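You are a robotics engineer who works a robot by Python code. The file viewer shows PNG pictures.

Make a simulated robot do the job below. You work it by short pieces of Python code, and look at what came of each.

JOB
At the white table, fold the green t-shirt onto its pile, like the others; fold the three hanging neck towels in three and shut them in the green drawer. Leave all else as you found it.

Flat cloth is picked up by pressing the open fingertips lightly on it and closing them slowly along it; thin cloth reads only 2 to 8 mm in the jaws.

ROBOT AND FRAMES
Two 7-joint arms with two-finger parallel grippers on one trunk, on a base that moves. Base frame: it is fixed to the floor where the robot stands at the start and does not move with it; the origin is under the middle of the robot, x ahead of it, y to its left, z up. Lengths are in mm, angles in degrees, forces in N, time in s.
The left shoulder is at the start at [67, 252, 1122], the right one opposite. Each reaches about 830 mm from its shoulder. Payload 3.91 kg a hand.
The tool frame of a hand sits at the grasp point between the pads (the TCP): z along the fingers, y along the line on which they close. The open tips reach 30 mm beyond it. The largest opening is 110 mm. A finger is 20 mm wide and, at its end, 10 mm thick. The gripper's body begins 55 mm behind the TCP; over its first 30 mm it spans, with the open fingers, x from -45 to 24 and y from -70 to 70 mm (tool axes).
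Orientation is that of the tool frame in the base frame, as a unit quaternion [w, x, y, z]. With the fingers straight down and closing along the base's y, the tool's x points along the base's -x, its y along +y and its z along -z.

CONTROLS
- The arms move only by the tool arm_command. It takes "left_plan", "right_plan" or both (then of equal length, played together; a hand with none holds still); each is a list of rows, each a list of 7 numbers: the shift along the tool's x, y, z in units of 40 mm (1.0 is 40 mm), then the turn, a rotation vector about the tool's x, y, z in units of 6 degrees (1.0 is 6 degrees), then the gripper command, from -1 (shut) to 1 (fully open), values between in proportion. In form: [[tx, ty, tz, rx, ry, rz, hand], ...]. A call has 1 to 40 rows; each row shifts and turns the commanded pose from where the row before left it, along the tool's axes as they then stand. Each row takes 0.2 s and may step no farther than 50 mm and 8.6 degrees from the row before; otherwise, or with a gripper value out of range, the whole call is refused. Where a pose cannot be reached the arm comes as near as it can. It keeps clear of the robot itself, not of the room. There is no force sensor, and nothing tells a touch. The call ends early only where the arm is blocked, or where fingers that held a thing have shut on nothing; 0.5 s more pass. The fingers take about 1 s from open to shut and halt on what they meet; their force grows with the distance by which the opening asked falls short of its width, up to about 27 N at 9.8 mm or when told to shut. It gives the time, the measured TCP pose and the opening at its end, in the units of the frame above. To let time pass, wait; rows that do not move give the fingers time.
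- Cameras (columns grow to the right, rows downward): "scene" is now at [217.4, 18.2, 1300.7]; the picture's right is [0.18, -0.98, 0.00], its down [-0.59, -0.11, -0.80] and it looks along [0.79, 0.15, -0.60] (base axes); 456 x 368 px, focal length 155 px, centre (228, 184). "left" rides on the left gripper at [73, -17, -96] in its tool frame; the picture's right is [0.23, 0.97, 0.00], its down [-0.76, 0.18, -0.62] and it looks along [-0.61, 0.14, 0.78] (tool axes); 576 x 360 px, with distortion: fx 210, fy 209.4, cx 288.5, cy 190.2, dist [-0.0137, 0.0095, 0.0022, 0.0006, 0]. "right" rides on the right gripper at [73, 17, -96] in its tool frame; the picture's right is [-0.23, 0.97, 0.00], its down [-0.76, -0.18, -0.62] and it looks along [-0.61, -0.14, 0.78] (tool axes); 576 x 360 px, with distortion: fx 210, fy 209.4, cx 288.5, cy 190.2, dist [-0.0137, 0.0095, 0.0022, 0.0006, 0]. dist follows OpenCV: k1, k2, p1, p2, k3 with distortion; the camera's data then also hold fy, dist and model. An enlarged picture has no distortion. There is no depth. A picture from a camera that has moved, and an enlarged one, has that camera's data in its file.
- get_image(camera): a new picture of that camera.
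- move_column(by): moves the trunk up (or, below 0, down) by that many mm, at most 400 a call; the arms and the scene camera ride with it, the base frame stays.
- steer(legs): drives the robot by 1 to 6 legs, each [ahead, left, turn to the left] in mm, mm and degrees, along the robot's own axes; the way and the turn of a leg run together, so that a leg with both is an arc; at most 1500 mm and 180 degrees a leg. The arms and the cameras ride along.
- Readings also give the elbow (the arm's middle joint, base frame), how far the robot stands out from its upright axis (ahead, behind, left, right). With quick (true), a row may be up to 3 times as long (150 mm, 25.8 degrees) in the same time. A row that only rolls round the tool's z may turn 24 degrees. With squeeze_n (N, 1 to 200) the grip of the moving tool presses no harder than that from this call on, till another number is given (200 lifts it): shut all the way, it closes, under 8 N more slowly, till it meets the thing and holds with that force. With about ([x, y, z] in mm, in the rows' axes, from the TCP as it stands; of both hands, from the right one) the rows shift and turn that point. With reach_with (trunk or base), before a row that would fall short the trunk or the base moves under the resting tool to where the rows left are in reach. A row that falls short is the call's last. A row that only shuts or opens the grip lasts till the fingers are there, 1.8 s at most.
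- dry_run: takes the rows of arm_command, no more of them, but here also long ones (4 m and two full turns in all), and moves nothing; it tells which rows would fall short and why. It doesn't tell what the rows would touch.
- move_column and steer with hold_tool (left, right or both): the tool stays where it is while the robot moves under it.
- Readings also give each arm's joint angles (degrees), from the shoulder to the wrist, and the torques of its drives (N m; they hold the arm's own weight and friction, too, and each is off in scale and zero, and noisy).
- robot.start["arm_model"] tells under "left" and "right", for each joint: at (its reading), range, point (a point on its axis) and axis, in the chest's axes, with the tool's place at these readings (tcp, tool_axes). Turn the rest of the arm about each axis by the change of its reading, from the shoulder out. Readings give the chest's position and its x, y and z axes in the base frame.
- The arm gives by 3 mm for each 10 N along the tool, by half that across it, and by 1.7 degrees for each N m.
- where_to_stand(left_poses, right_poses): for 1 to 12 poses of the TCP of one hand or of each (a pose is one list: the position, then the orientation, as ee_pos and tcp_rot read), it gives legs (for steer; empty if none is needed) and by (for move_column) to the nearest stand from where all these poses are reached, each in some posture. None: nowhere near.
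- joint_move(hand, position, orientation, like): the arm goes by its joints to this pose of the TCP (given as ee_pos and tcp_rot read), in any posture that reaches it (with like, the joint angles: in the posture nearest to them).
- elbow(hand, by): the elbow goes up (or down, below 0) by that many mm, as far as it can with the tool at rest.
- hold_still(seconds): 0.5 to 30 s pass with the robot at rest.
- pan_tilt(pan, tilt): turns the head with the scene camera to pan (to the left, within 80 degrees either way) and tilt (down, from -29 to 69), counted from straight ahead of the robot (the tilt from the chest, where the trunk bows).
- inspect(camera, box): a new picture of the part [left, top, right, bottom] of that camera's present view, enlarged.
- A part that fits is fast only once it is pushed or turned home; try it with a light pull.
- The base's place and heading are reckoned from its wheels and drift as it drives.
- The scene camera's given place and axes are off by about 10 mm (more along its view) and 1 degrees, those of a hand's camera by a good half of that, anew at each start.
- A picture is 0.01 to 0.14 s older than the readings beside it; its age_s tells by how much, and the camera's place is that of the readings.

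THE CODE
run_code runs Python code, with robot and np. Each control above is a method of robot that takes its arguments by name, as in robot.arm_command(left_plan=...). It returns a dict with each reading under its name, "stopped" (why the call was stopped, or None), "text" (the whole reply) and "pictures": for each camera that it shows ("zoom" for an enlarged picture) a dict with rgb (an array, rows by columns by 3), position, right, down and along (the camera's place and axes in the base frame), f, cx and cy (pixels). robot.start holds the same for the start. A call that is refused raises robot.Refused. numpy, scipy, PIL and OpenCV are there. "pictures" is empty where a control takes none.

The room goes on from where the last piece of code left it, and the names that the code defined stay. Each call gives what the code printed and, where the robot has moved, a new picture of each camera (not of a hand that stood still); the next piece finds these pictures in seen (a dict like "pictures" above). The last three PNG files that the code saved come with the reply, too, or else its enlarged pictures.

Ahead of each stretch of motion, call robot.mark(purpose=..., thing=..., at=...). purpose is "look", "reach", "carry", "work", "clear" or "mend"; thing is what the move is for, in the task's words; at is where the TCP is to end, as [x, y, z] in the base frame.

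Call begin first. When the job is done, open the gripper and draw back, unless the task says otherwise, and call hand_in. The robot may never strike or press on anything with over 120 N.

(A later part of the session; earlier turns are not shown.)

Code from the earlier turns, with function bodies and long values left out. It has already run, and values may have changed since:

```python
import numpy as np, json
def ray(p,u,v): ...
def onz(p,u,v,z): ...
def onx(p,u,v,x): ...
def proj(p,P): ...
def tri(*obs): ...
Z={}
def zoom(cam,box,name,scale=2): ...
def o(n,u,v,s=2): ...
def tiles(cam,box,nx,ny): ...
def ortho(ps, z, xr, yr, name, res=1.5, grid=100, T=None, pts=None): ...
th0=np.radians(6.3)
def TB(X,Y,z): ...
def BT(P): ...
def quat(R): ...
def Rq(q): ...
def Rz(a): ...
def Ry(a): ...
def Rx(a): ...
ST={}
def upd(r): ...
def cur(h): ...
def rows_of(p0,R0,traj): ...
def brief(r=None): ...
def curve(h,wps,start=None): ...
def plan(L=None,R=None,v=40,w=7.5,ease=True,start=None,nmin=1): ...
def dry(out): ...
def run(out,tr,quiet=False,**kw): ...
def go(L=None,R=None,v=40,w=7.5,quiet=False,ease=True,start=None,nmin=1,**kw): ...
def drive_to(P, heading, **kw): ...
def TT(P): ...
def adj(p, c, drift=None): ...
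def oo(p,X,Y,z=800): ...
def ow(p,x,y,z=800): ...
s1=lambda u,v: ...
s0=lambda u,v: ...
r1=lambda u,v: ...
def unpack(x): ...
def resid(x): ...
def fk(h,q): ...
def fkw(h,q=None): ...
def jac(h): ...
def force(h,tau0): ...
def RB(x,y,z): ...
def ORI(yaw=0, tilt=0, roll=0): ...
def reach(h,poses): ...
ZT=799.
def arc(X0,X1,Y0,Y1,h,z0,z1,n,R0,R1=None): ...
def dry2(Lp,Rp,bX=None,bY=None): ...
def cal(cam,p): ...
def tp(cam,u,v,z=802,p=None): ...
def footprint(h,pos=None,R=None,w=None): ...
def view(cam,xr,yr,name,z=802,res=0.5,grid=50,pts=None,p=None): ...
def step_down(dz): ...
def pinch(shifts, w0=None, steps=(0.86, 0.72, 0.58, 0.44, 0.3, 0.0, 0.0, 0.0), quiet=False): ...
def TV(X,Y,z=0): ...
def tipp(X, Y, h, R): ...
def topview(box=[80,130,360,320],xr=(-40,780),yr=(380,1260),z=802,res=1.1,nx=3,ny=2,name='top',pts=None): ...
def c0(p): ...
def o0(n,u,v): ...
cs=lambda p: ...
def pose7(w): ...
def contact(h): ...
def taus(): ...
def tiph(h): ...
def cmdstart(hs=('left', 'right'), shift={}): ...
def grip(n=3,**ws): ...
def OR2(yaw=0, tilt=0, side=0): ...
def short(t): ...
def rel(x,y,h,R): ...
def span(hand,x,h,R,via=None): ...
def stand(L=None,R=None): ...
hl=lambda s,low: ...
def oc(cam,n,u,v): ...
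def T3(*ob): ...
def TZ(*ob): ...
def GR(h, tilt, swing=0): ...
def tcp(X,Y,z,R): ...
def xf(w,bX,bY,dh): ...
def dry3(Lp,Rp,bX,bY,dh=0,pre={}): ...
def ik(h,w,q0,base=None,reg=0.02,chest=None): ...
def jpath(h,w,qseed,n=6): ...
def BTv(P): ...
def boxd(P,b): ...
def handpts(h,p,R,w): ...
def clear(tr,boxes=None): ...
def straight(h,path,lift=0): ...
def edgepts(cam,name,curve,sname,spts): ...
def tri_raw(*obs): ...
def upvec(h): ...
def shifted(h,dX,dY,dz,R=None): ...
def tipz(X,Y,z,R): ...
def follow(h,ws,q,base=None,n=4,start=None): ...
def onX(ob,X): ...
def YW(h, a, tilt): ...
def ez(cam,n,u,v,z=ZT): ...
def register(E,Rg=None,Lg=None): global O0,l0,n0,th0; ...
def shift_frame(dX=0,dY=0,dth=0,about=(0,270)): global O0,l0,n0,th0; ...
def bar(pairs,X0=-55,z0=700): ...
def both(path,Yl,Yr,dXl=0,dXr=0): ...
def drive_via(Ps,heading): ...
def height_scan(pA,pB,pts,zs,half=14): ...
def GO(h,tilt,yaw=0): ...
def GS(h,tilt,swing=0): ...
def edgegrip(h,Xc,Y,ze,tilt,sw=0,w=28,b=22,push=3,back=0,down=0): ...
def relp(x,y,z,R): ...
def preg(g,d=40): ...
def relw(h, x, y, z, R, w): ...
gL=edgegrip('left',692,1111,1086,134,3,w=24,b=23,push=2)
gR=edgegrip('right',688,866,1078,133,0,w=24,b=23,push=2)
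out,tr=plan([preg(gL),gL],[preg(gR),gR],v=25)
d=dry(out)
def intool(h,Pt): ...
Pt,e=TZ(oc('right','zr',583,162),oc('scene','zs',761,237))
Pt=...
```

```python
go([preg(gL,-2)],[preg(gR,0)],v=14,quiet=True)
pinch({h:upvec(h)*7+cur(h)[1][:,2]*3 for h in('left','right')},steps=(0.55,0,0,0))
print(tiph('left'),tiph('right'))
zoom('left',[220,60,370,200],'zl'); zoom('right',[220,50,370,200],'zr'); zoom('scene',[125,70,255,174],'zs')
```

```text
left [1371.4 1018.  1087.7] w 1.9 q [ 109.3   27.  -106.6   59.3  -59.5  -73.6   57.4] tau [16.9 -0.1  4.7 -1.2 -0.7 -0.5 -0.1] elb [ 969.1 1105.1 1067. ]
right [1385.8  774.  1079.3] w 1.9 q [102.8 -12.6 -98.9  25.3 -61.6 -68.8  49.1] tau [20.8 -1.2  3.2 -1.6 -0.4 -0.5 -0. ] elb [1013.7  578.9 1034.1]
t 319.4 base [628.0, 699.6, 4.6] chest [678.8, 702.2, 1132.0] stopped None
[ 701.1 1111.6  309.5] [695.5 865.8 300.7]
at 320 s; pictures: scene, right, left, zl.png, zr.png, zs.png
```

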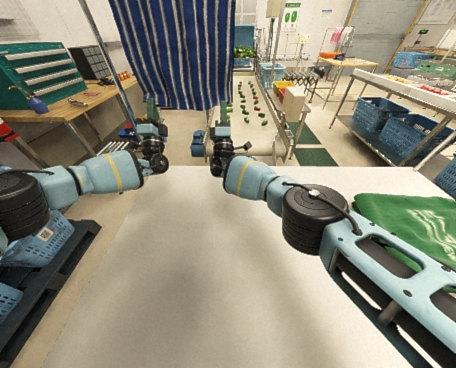

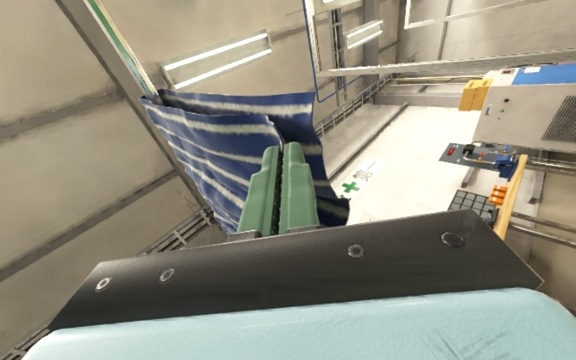

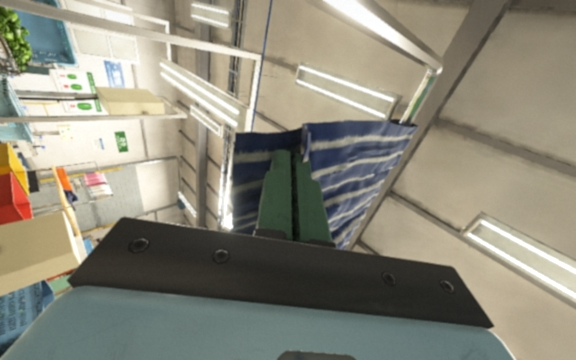

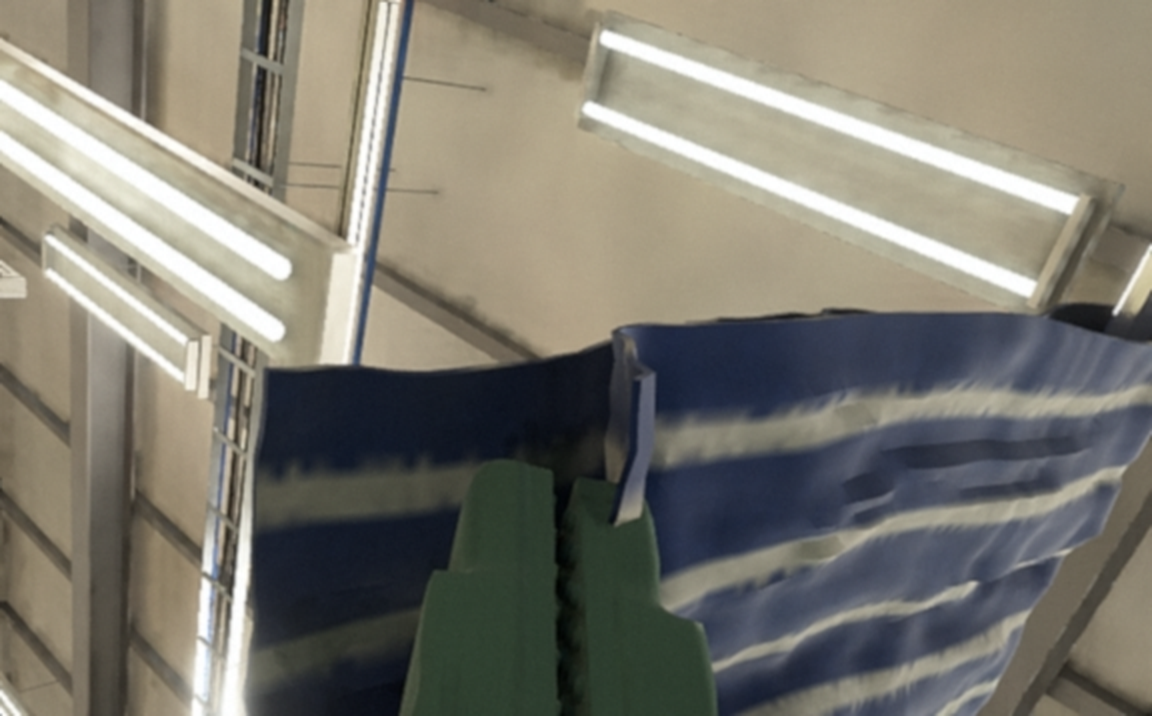

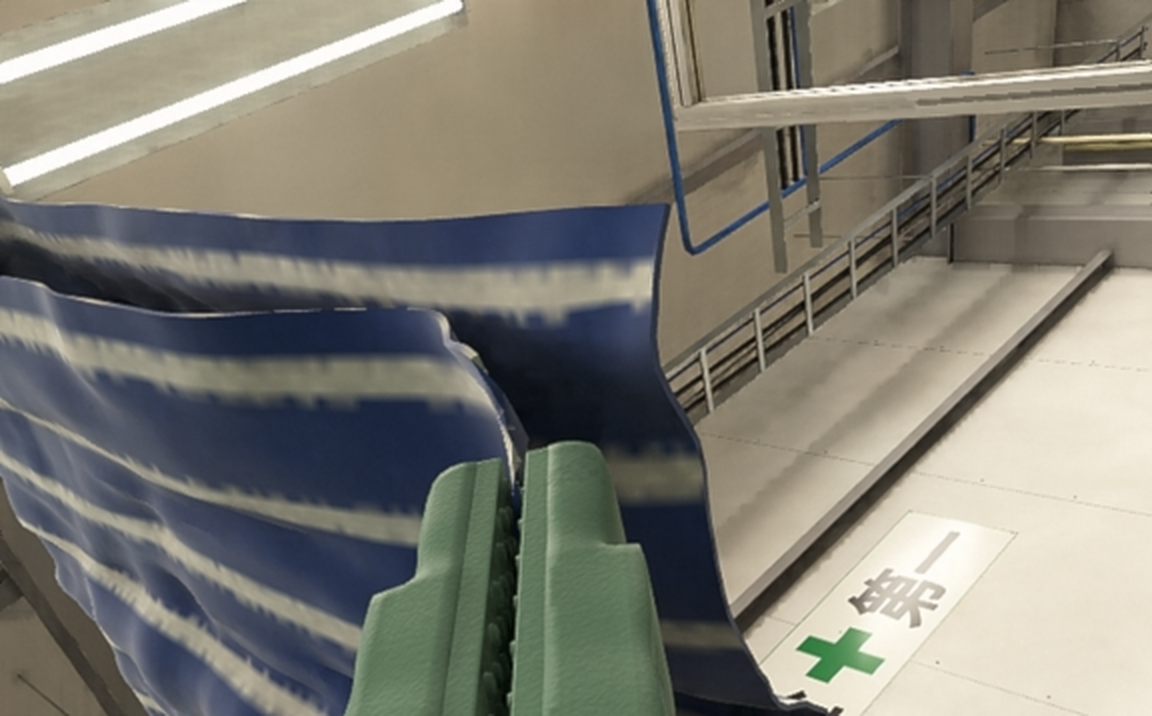

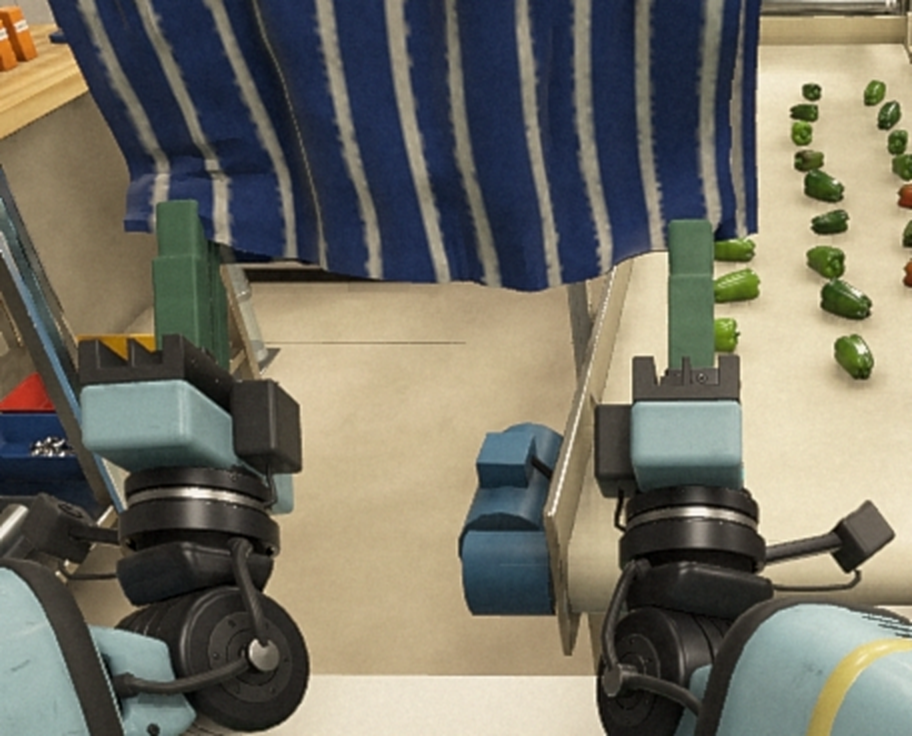

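```python
Lp=[tipz(612,1113,1115,GS('left',120,2))]; Rp=[tipz(612,858,1115,GS('right',120,0))]
out,tr=plan(Lp,Rp,v=22); d=dry(out); print(d,clear(tr))
if d.startswith('every'):
    robot.mark(purpose='carry',thing='blue neck towel',at=[float(v) for v in Lp[-1][0]])
    run(out,tr)
    for bX in (-405,-420):
        path=[(215,1056,97),(135,966,70),(72,885,48),(30,ZT+24,39),(24,ZT+52,30),(40,ZT+90,19),(110,ZT+110,8),(190,ZT,0)]
        La,Ra=both(path,1114,848)
        print(bX,dry2(La,Ra,bX,855)[:300])
```

```text
every row is in reach {}
left err [ 0.2 -0.6  0.3] ang 0.3
right err [-0.1 -0.4 -0.8] ang 0.4
left [1278.3 1011.3 1100.3] w 1.9 q [ 116.3   46.5 -107.9  100.5  -45.3  -73.1   34.7] tau [12.8 -0.8  5.9  0.8 -0.9 -0.5 -0.1] elb [ 906. 1196. 1106.]
right [1299.2  758.5 1099.2] w 1.9 q [103.4   9.7 -90.8  81.6 -46.4 -77.5  13.7] tau [19.6 -0.4  8.   0.6 -0.7 -0.   0.1] elb [1041.   451.9 1037.9]
t 321.7 base [628.0, 699.6, 4.6] chest [678.9, 702.1, 1132.0] stopped None
-405 every row is in reach
-420 every row is in reach
at 322 s; pictures: scene, right, left
```

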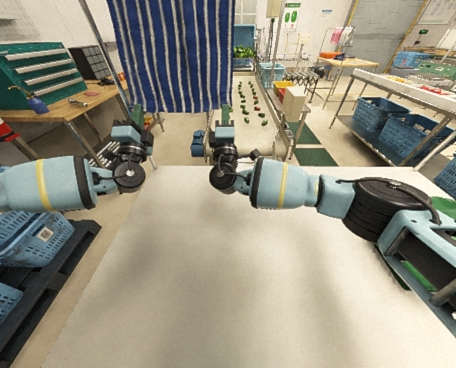

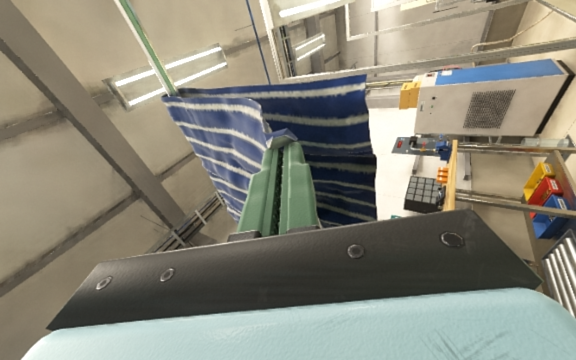

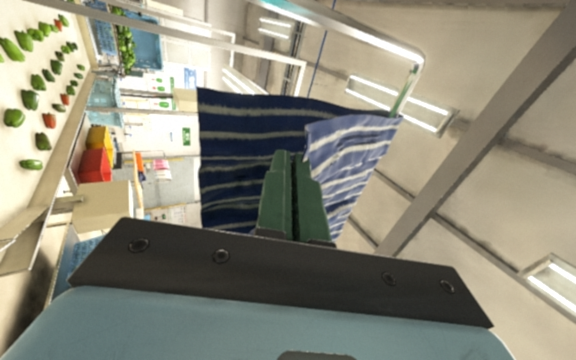

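```python
robot.mark(purpose='carry',thing='blue neck towel',at=[float(v) for v in TB(262,1113,1100)])
drive_to(TB(-416,855,0),np.degrees(th0))
brief(); print(BT(ST['robot x, y, heading'][:2]), tiph('left'), tiph('right'))
zoom('scene',[70,90,290,220],'z1')
```

```text
leg [-328.1   -0.6] 0.19242941535431513 -> [305.5, 668.2, 4.7] None
left [ 952.9  982.1 1100.7] w 1.9 q [ 116.3   46.5 -107.9  100.5  -45.3  -73.2   34.7] tau [13.5  0.3  5.9  0.7 -0.8 -0.4 -0.1] elb [ 582.  1168.1 1105.9]
right [ 974.1  729.4 1099.6] w 1.9 q [103.5   9.7 -90.8  81.5 -46.5 -77.5  13.8] tau [18.7 -0.5  7.8  0.6 -0.5 -0.1 -0.2] elb [ 715.1  424.1 1039. ]
t 324.6 base [305.5, 668.2, 4.7] chest [353.3, 674.0, 1132.0] stopped None
[-411.9  850.7] [ 285.5 1110.2  316.6] [285.4 855.9 315.8]
at 325 s; pictures: scene, right, left, z1.png
```

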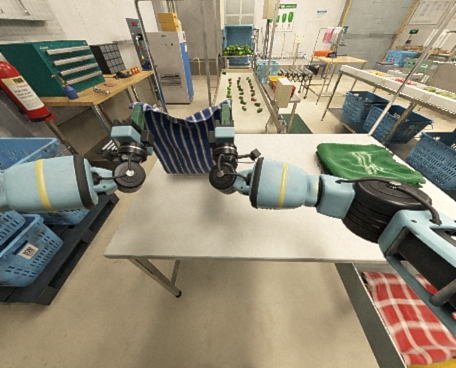

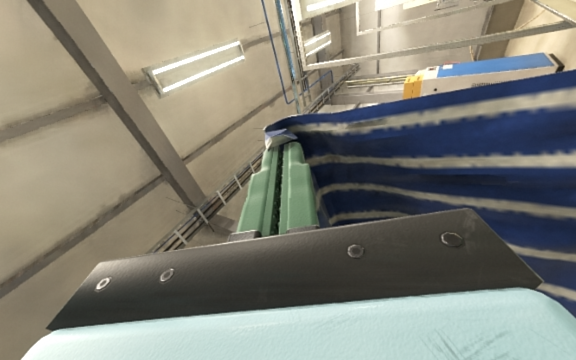

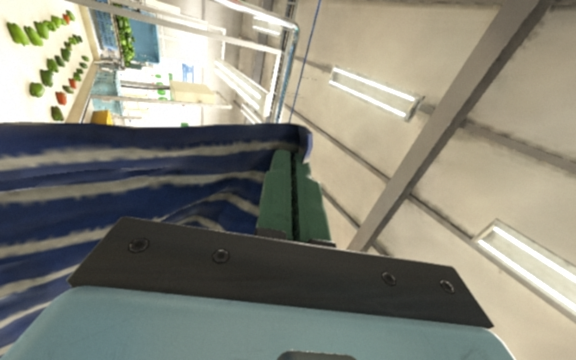

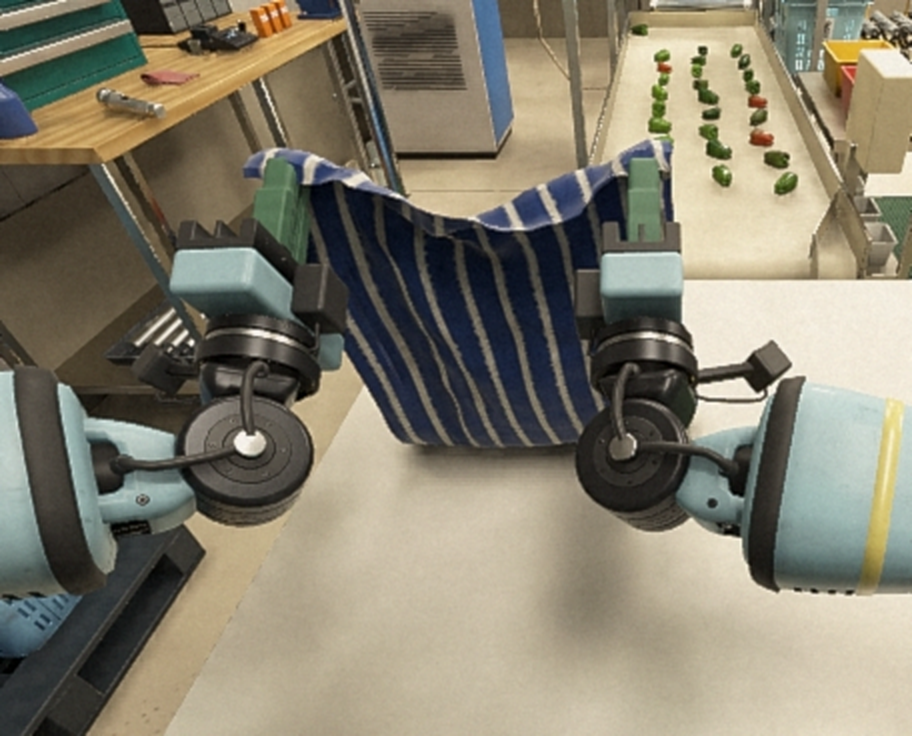

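```python
print(BT(ez('scene','z1',405,442,805)),BT(ez('scene','z1',560,445,805)))
path=[(217,1056,97),(136,966,70),(72,885,48),(28,ZT+24,39)]
Lp=[tipz(x,y,z,GO('left',t)) for (x,z,t),y in zip(path,(1112,1114,1115,1115))]
Rp=[tipz(x,y,z,GO('right',t)) for (x,z,t),y in zip(path,(853,850,849,849))]
out,tr=plan(Lp,Rp,v=28,w=7); d=dry(out); print(len(out['left']),d,clear(tr))
if d.startswith('every'):
    robot.mark(purpose='carry',thing='blue neck towel',at=[float(v) for v in Lp[-1][0]])
    run(out,tr); print(tiph('left'),tiph('right'))
    view('scene',(-60,760),(680,1280),'v1',z=803,res=0.8)
```

```text
[ 351.2 1132.3  805. ] [344.5 958.  805. ]
15 every row is in reach {'left:table': (17, 14), 'right:table': (17, 14)}
left err [ 0.  -0.4 -0.8] ang 0.2
right err [-0.7  0.1 -0.3] ang 0.2
left [703.  966.4 845.5] w 1.9 q [ 117.    64.8 -120.5  141.6   22.8  -70.3    5.5] tau [ 7.6 -0.8  4.3  3.1 -0.7 -0.1 -0.1] elb [ 491.2 1229.1 1104. ]
right [724.5 701.8 846. ] w 1.9 q [  75.7   12.8  -78.1  121.4   11.8 -110.2   -8. ] tau [12.  -2.4  6.   2.9 -0.2  0.1 -0.1] elb [643.  398.9 903.1]
t 329.6 base [305.1, 668.2, 4.7] chest [353.3, 674.2, 1131.4] stopped None
[  27.9 1114.6   23.1] [ 27.3 849.1  23.7]
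at 330 s; pictures: scene, right, left, v1.png
```

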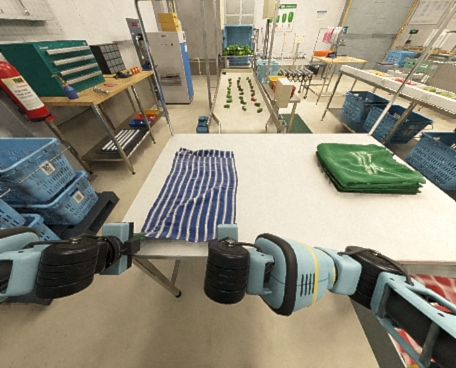

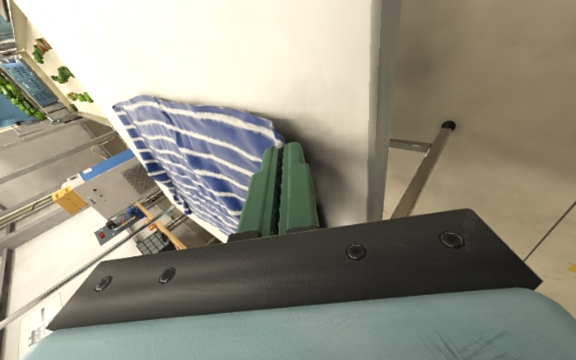

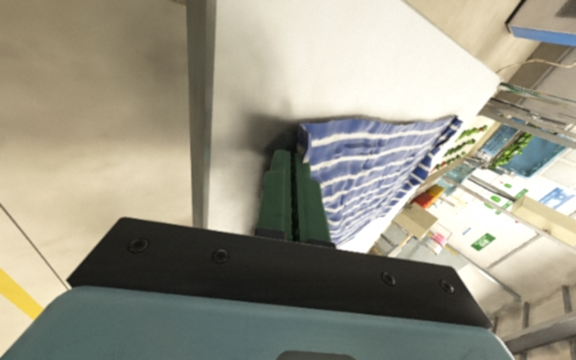

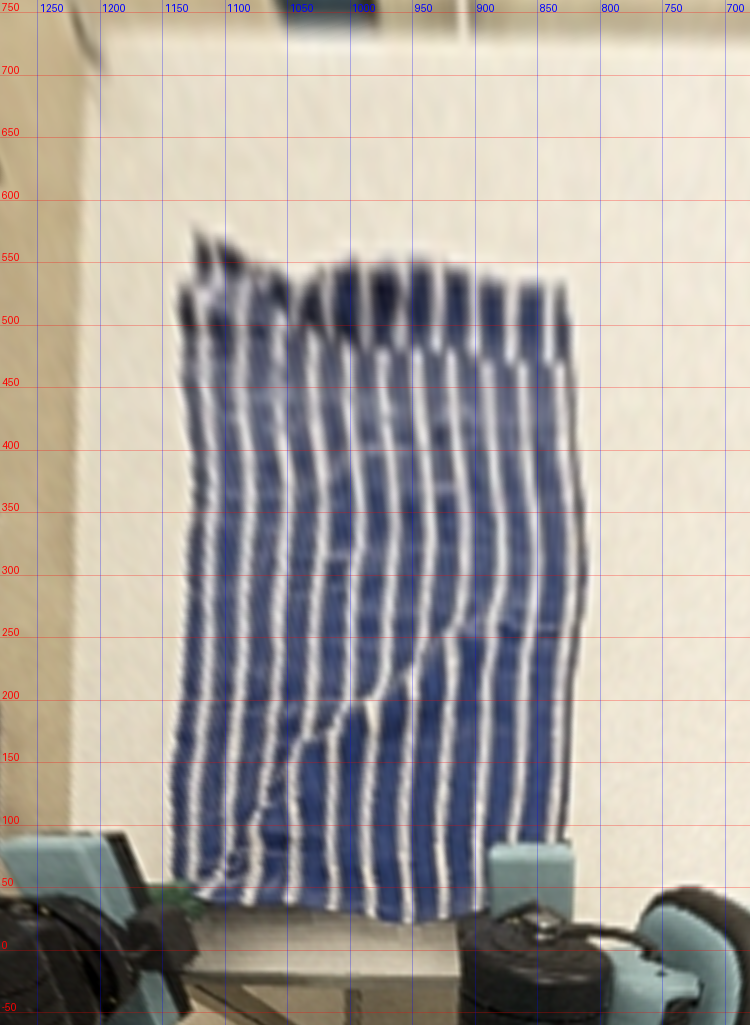

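```python
path=[(22,ZT+52,30),(38,ZT+90,19),(105,ZT+110,8)]
Lp=[tipz(x,y,z,GO('left',t))+(w,) for (x,z,t),y,w in zip(path,(1115,1115,1114),(22,30,46))]
Rp=[tipz(x,y,z,GO('right',t))+(w,) for (x,z,t),y,w in zip(path,(849,849,850),(22,30,46))]
out,tr=plan(Lp,Rp,v=28,w=7); d=dry(out); print(d)
if d.startswith('every'):
    robot.mark(purpose='clear',thing='blue neck towel',at=[float(v) for v in Lp[-1][0]])
    grip(2,left=22,right=22)
    go(Lp,Rp,v=28,w=7); print(tiph('left'),tiph('right'))
    view('left',(-60,420),(860,1260),'vl',z=802,res=0.5)
    view('right',(-60,420),(700,1100),'vr',z=802,res=0.5)
    view('scene',(-60,640),(700,1260),'v1',z=802,res=0.7)
```

```text
every row is in reach
left err [ 0.3 -0.1  0.6] ang 0.3
right err [ 0.  -0.4  0.7] ang 0.2
left [794.7 973.3 939.3] w 46.2 q [ 134.    51.5 -109.8  109.3   90.2  -75.7  -33.2] tau [12.  -1.7  5.7 -0.7 -0.4  0.1 -0. ] elb [ 552.9 1186.9 1175.9]
right [816.5 710.  939.4] w 45.9 q [ 104.9   10.8  -72.8   91.4   69.2 -102.8  -14.9] tau [18.3  0.2  7.7  1.3 -0.   0.1  0.1] elb [ 718.1  417.1 1056. ]
t 332.6 base [305.1, 668.2, 4.7] chest [353.0, 673.9, 1132.1] stopped None
[ 105.3 1113.9  110.6] [104.9 849.6 110.7]
at 333 s; pictures: scene, right, left, vl.png, vr.png, v1.png
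```

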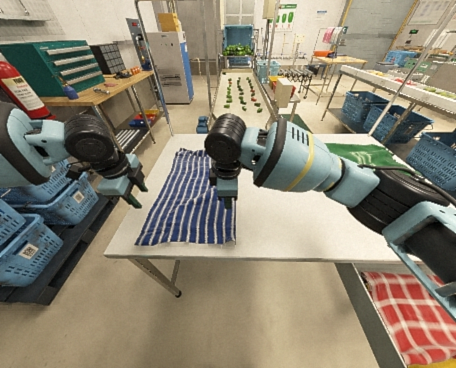

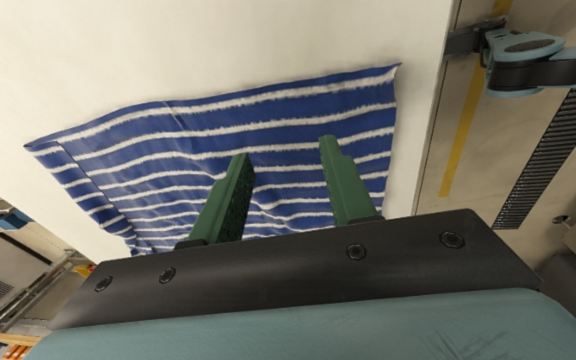

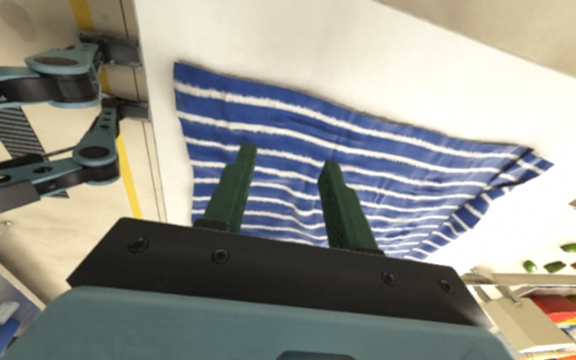

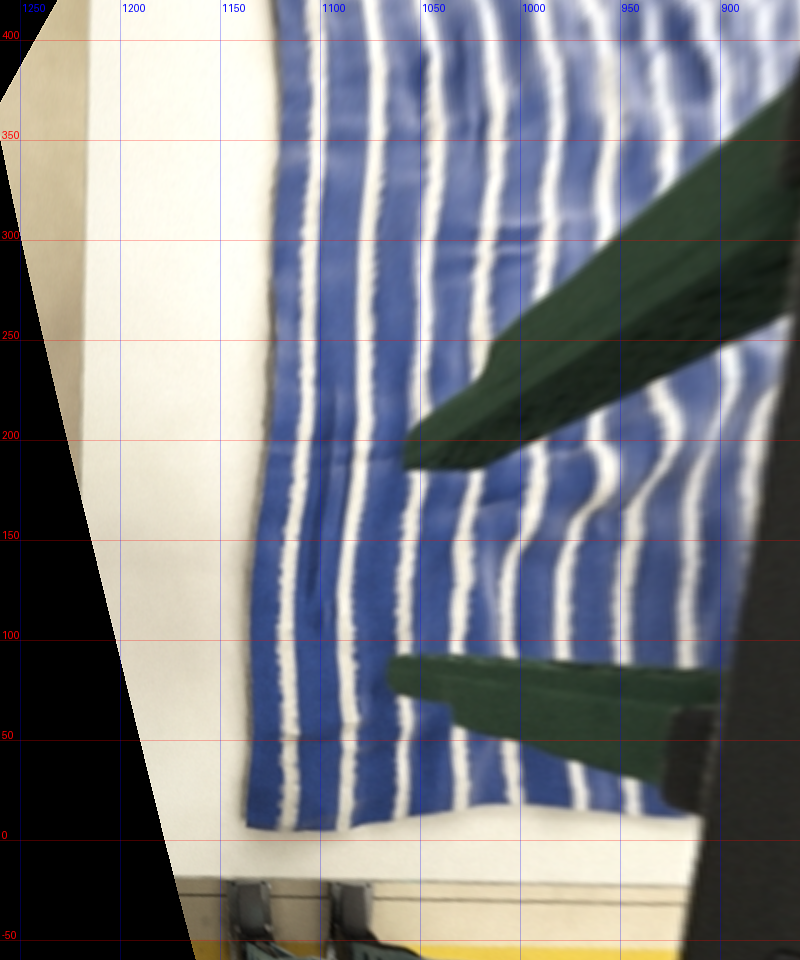

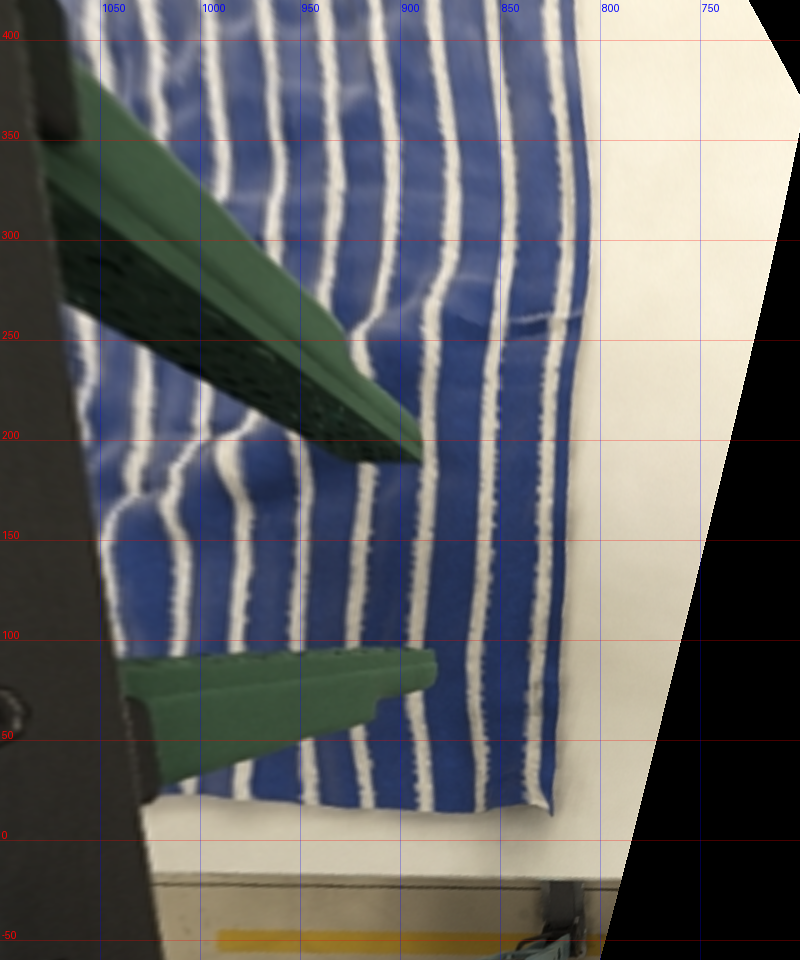

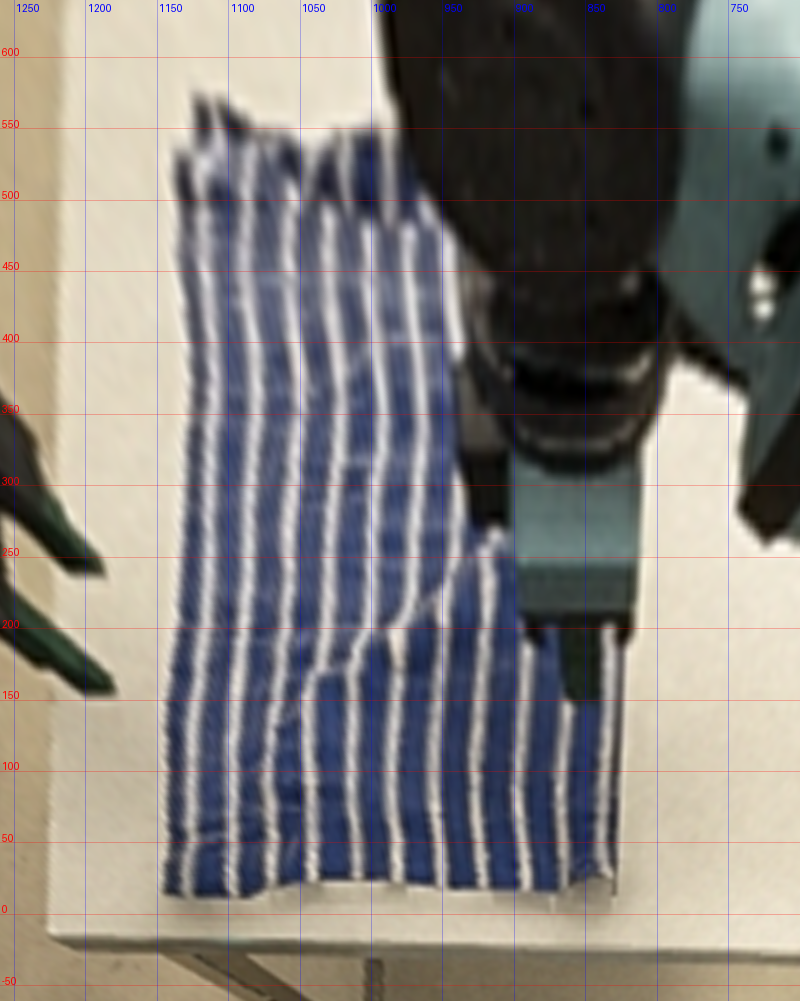

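```python
XL,YL,XR,YR=178,1102,186,843
Lp=[tipp(XL-14,YL+2,62,GO('left',2))+(46,),tipp(XL,YL,26,GO('left',0))+(46,)]
Rp=[tipp(XR-14,YR+1,62,GO('right',2))+(46,),tipp(XR,YR,26,GO('right',0))+(46,)]
out,tr=plan(Lp,Rp,v=28,w=7); d=dry(out); print(d)
robot.mark(purpose='reach',thing='blue neck towel',at=[float(v) for v in tipp(XL,YL,0,GO('left',0))[0]])
run(out,tr,quiet=True); t0={h:np.array(ST[h+'_joint torques']) for h in('left','right')}
go([tipp(XL,YL,-0.5,GO('left',0))],[tipp(XR,YR,-0.5,GO('right',0))],v=9)
for h in('left','right'): print(h,tiph(h),force(h,t0[h]))
```

```text
every row is in reach
left err [ 0.2 -0.4  4.2] ang 0.4
right err [-0.2  0.4  4.3] ang 0.3
left [872.5 967.5 832.7] w 45.9 q [ 119.1   35.5 -110.    78.3   94.9  -71.5  -47.7] tau [12.2 -0.7  3.4 -0.8 -0.3  0.  -0. ] elb [ 622.9 1119.9 1118. ]
right [901.7 710.9 832.8] w 45.9 q [100.    1.2 -75.1  55.2  66.8 -91.3 -38.7] tau [16.3 -0.9  3.9  0.7  0.4  0.1 -0.1] elb [ 708.   472.  1026.9]
t 335.5 base [305.1, 668.2, 4.7] chest [352.2, 673.5, 1132.3] stopped None
left [ 178.1 1101.6    3.7] [-0.1 -0.2  5.2]
right [185.9 843.3   3.8] [ 0.6 -0.6  7.6]
at 335 s; pictures: scene, right, left
```

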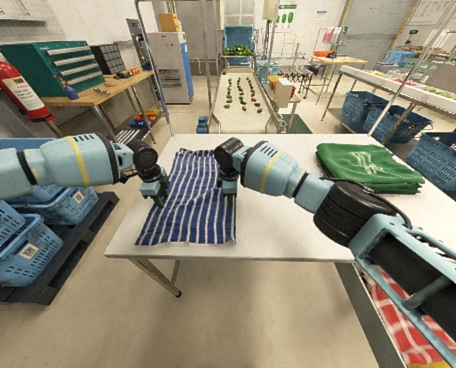

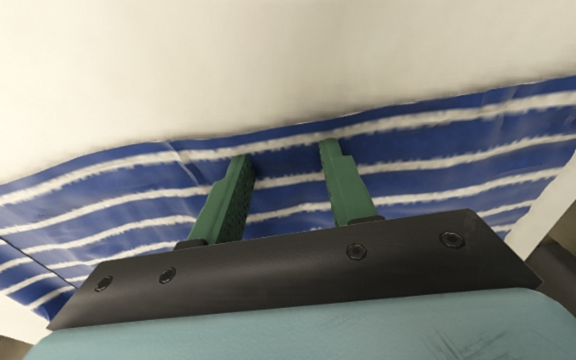

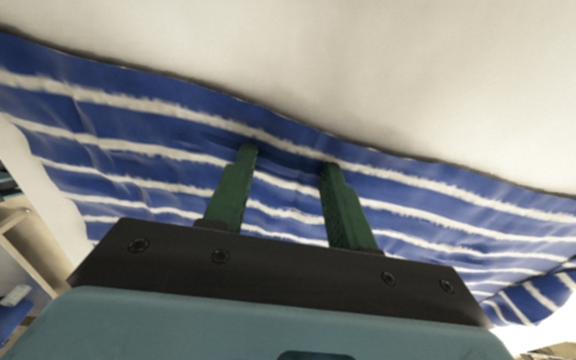

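```python
pinch({'left':TV(0,0,0),'right':TV(0,0,0)})
print(tiph('left'),tiph('right'))
liftb=[(172,870,0),(160,985,5),(120,1110,15),(70,1240,26)]
sh=-90
La=[tipz(x,YL-1+sh*f,z,GO('left',t)) for (x,z,t),f in zip(liftb,(0,0.15,0.55,1))]
Ra=[tipz(x+d,YR+1+sh*f,z,GO('right',t)) for (x,z,t),f,d in zip(liftb,(0,0.15,0.55,1),(7,4,1,0))]
l1=[(-205,1205,22),(-222,1165,18),(-226,1140,16),(-200,1120,14),(-120,1040,10),(-36,948,6),(-55,925,8),(-130,840,12),(-212,755,15)]
Lq,Rq_=both(l1,274+129,274-129)
bY=274-((YL+YR)/2+sh-BT(ST['robot x, y, heading'][:2])[1]); print(bY)
print(dry3(Lq,Rq_,-680,bY,dh=np.degrees(th0)-6.3,pre={'left':La,'right':Ra})[:600])
```

```text
left [872.6 967.3 832.8] w 4.1 q [ 119.8   35.3 -111.2   78.2   96.   -70.8  -48.2] tau [12.1 -0.1  3.2 -0.8 -0.2 -0.2 -0.1] elb [ 624.  1118.8 1120.8]
right [902.1 711.6 832.7] w 1.6 q [100.    1.  -75.   55.1  66.7 -91.3 -38.9] tau [16.7 -0.5  4.7  1.2  0.3 -0.3  0.1] elb [ 707.9  473.  1026.9]
t 343.4 base [305.1, 668.2, 4.7] chest [352.4, 673.6, 1132.3] stopped None
[ 178.1 1101.3    3.8] [186.4 843.9   3.7]
242.2006340940593
every row is in reach
at 343 s; pictures: scene, right, left
```

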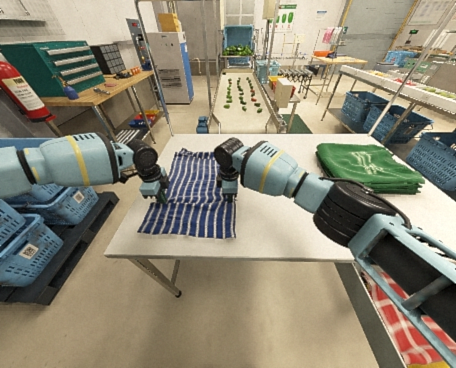

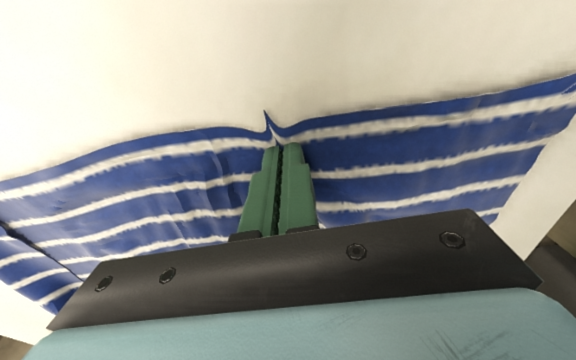

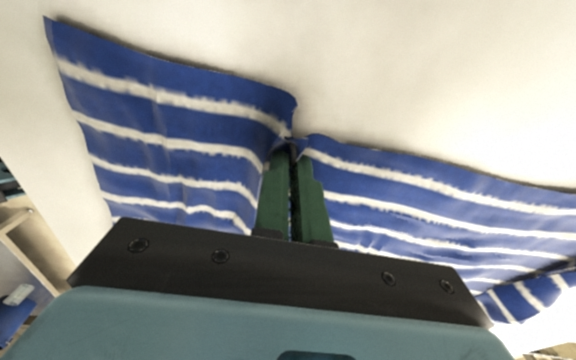

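```python
robot.mark(purpose='carry',thing='blue neck towel',at=[float(v) for v in La[-1][0]])
go(La,Ra,v=30,start=cmdstart()); print(tiph('left'),tiph('right'))
```

```text
left err [0.5 0.3 1. ] ang 0.3
right err [ 2.4 -1.   1.3] ang 0.4
left [ 759.7  867.4 1268. ] w 2.4 q [161.   35.5 -87.8  99.3 106.  -99.8 -24.5] tau [10.2 -1.5  4.3 -3.6 -0.6  0.2 -0.1] elb [ 546.2 1112.  1320. ]
right [ 783.1  610.  1268.3] w 0.8 q [ 151.4   25.1  -75.1   94.6   98.9 -107.4  -18.3] tau [13.6  1.7  6.5 -5.1 -0.3  0.2  0. ] elb [ 656.9  331.  1301.1]
t 347.3 base [305.1, 668.2, 4.7] chest [353.3, 674.1, 1132.0] stopped None
[  70.4 1011.3  442. ] [ 72.1 752.7 442.2]
at 347 s; pictures: scene, right, left
```

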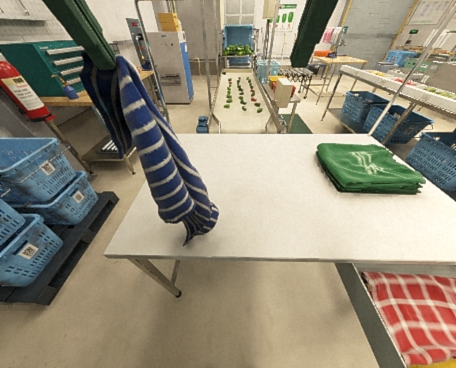

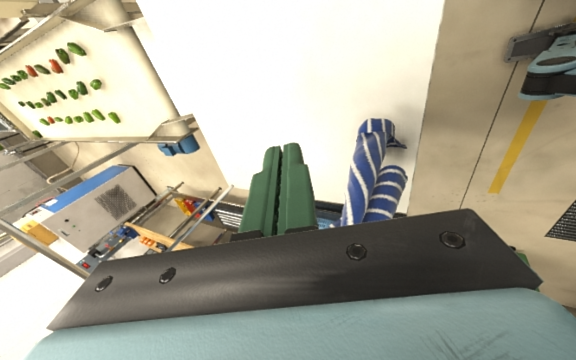

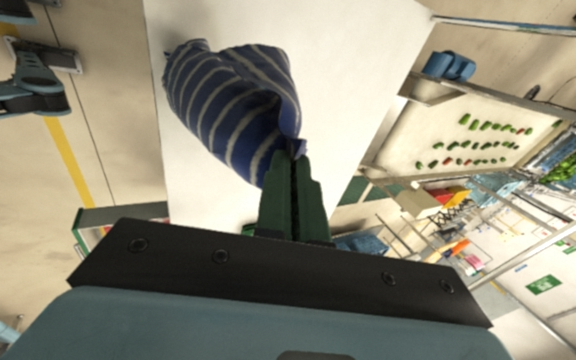

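```python
zoom('scene',[60,40,260,260],'zs'); zoom('left',[140,20,330,200],'zl'); zoom('right',[310,100,440,230],'zr')
```

```text
at 351 s; pictures: zs.png, zl.png, zr.png
```

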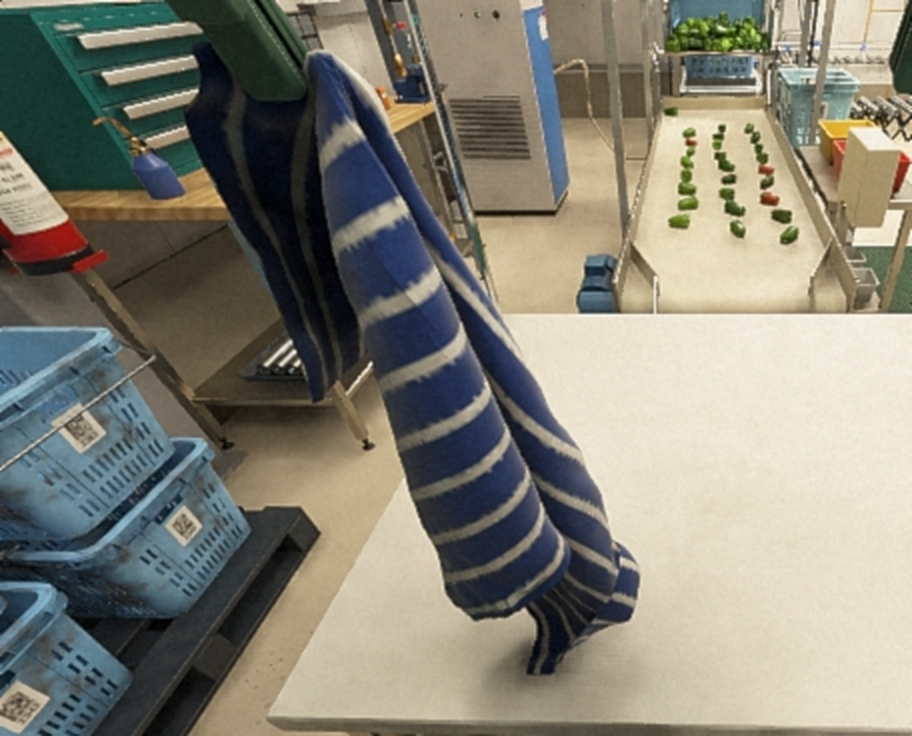

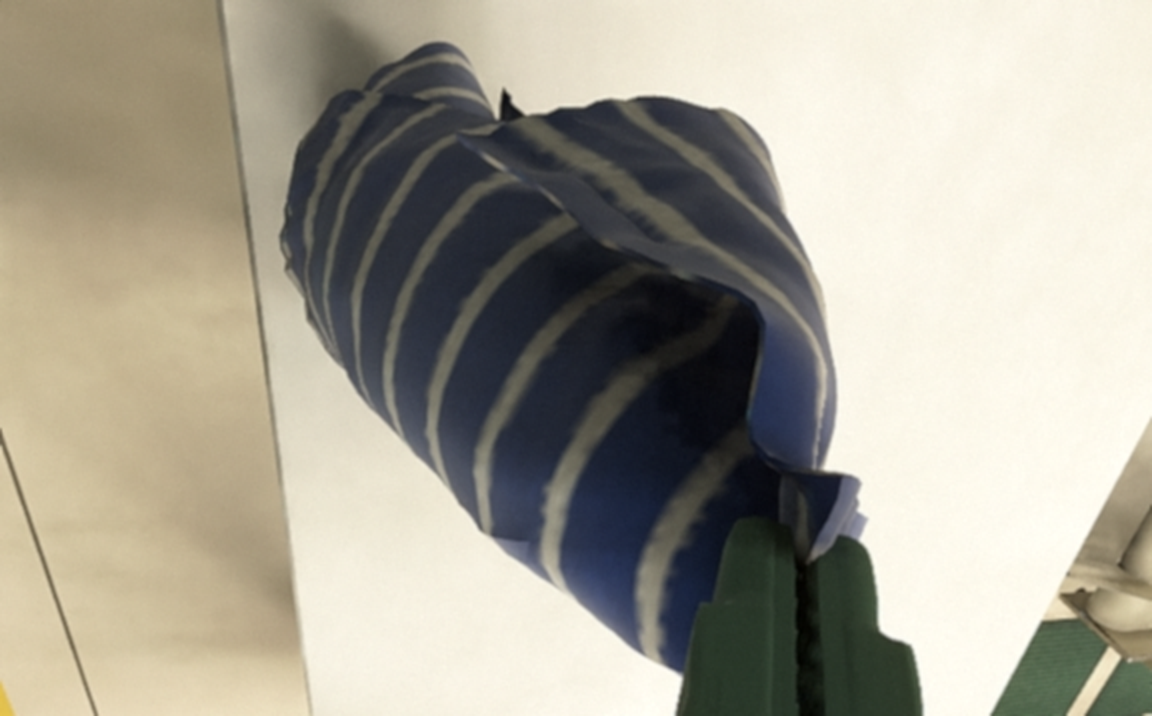

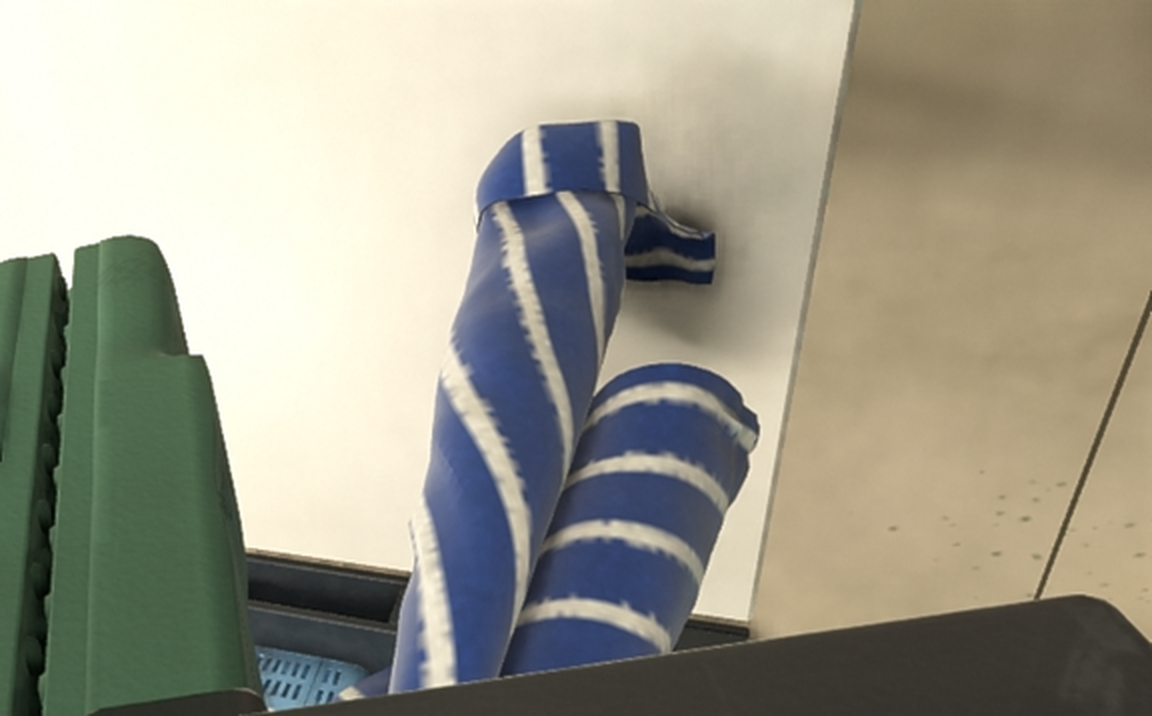

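```python
zoom('scene',[145,170,235,250],'zs2'); zoom('left',[150,25,240,115],'zl2'); zoom('right',[350,140,425,215],'zr2')
for h in('left','right'): print(h,BT(Z['zl' if h=='left' else 'zr']['position']))
print('scene',BT(Z['zs']['position']))
```

```text
left [   1.6 1083.2 1347.2]
right [   3.8  679.3 1346.3]
scene [-201.1  852.1 1286.7]
at 351 s; pictures: zs2.png, zl2.png, zr2.png
```

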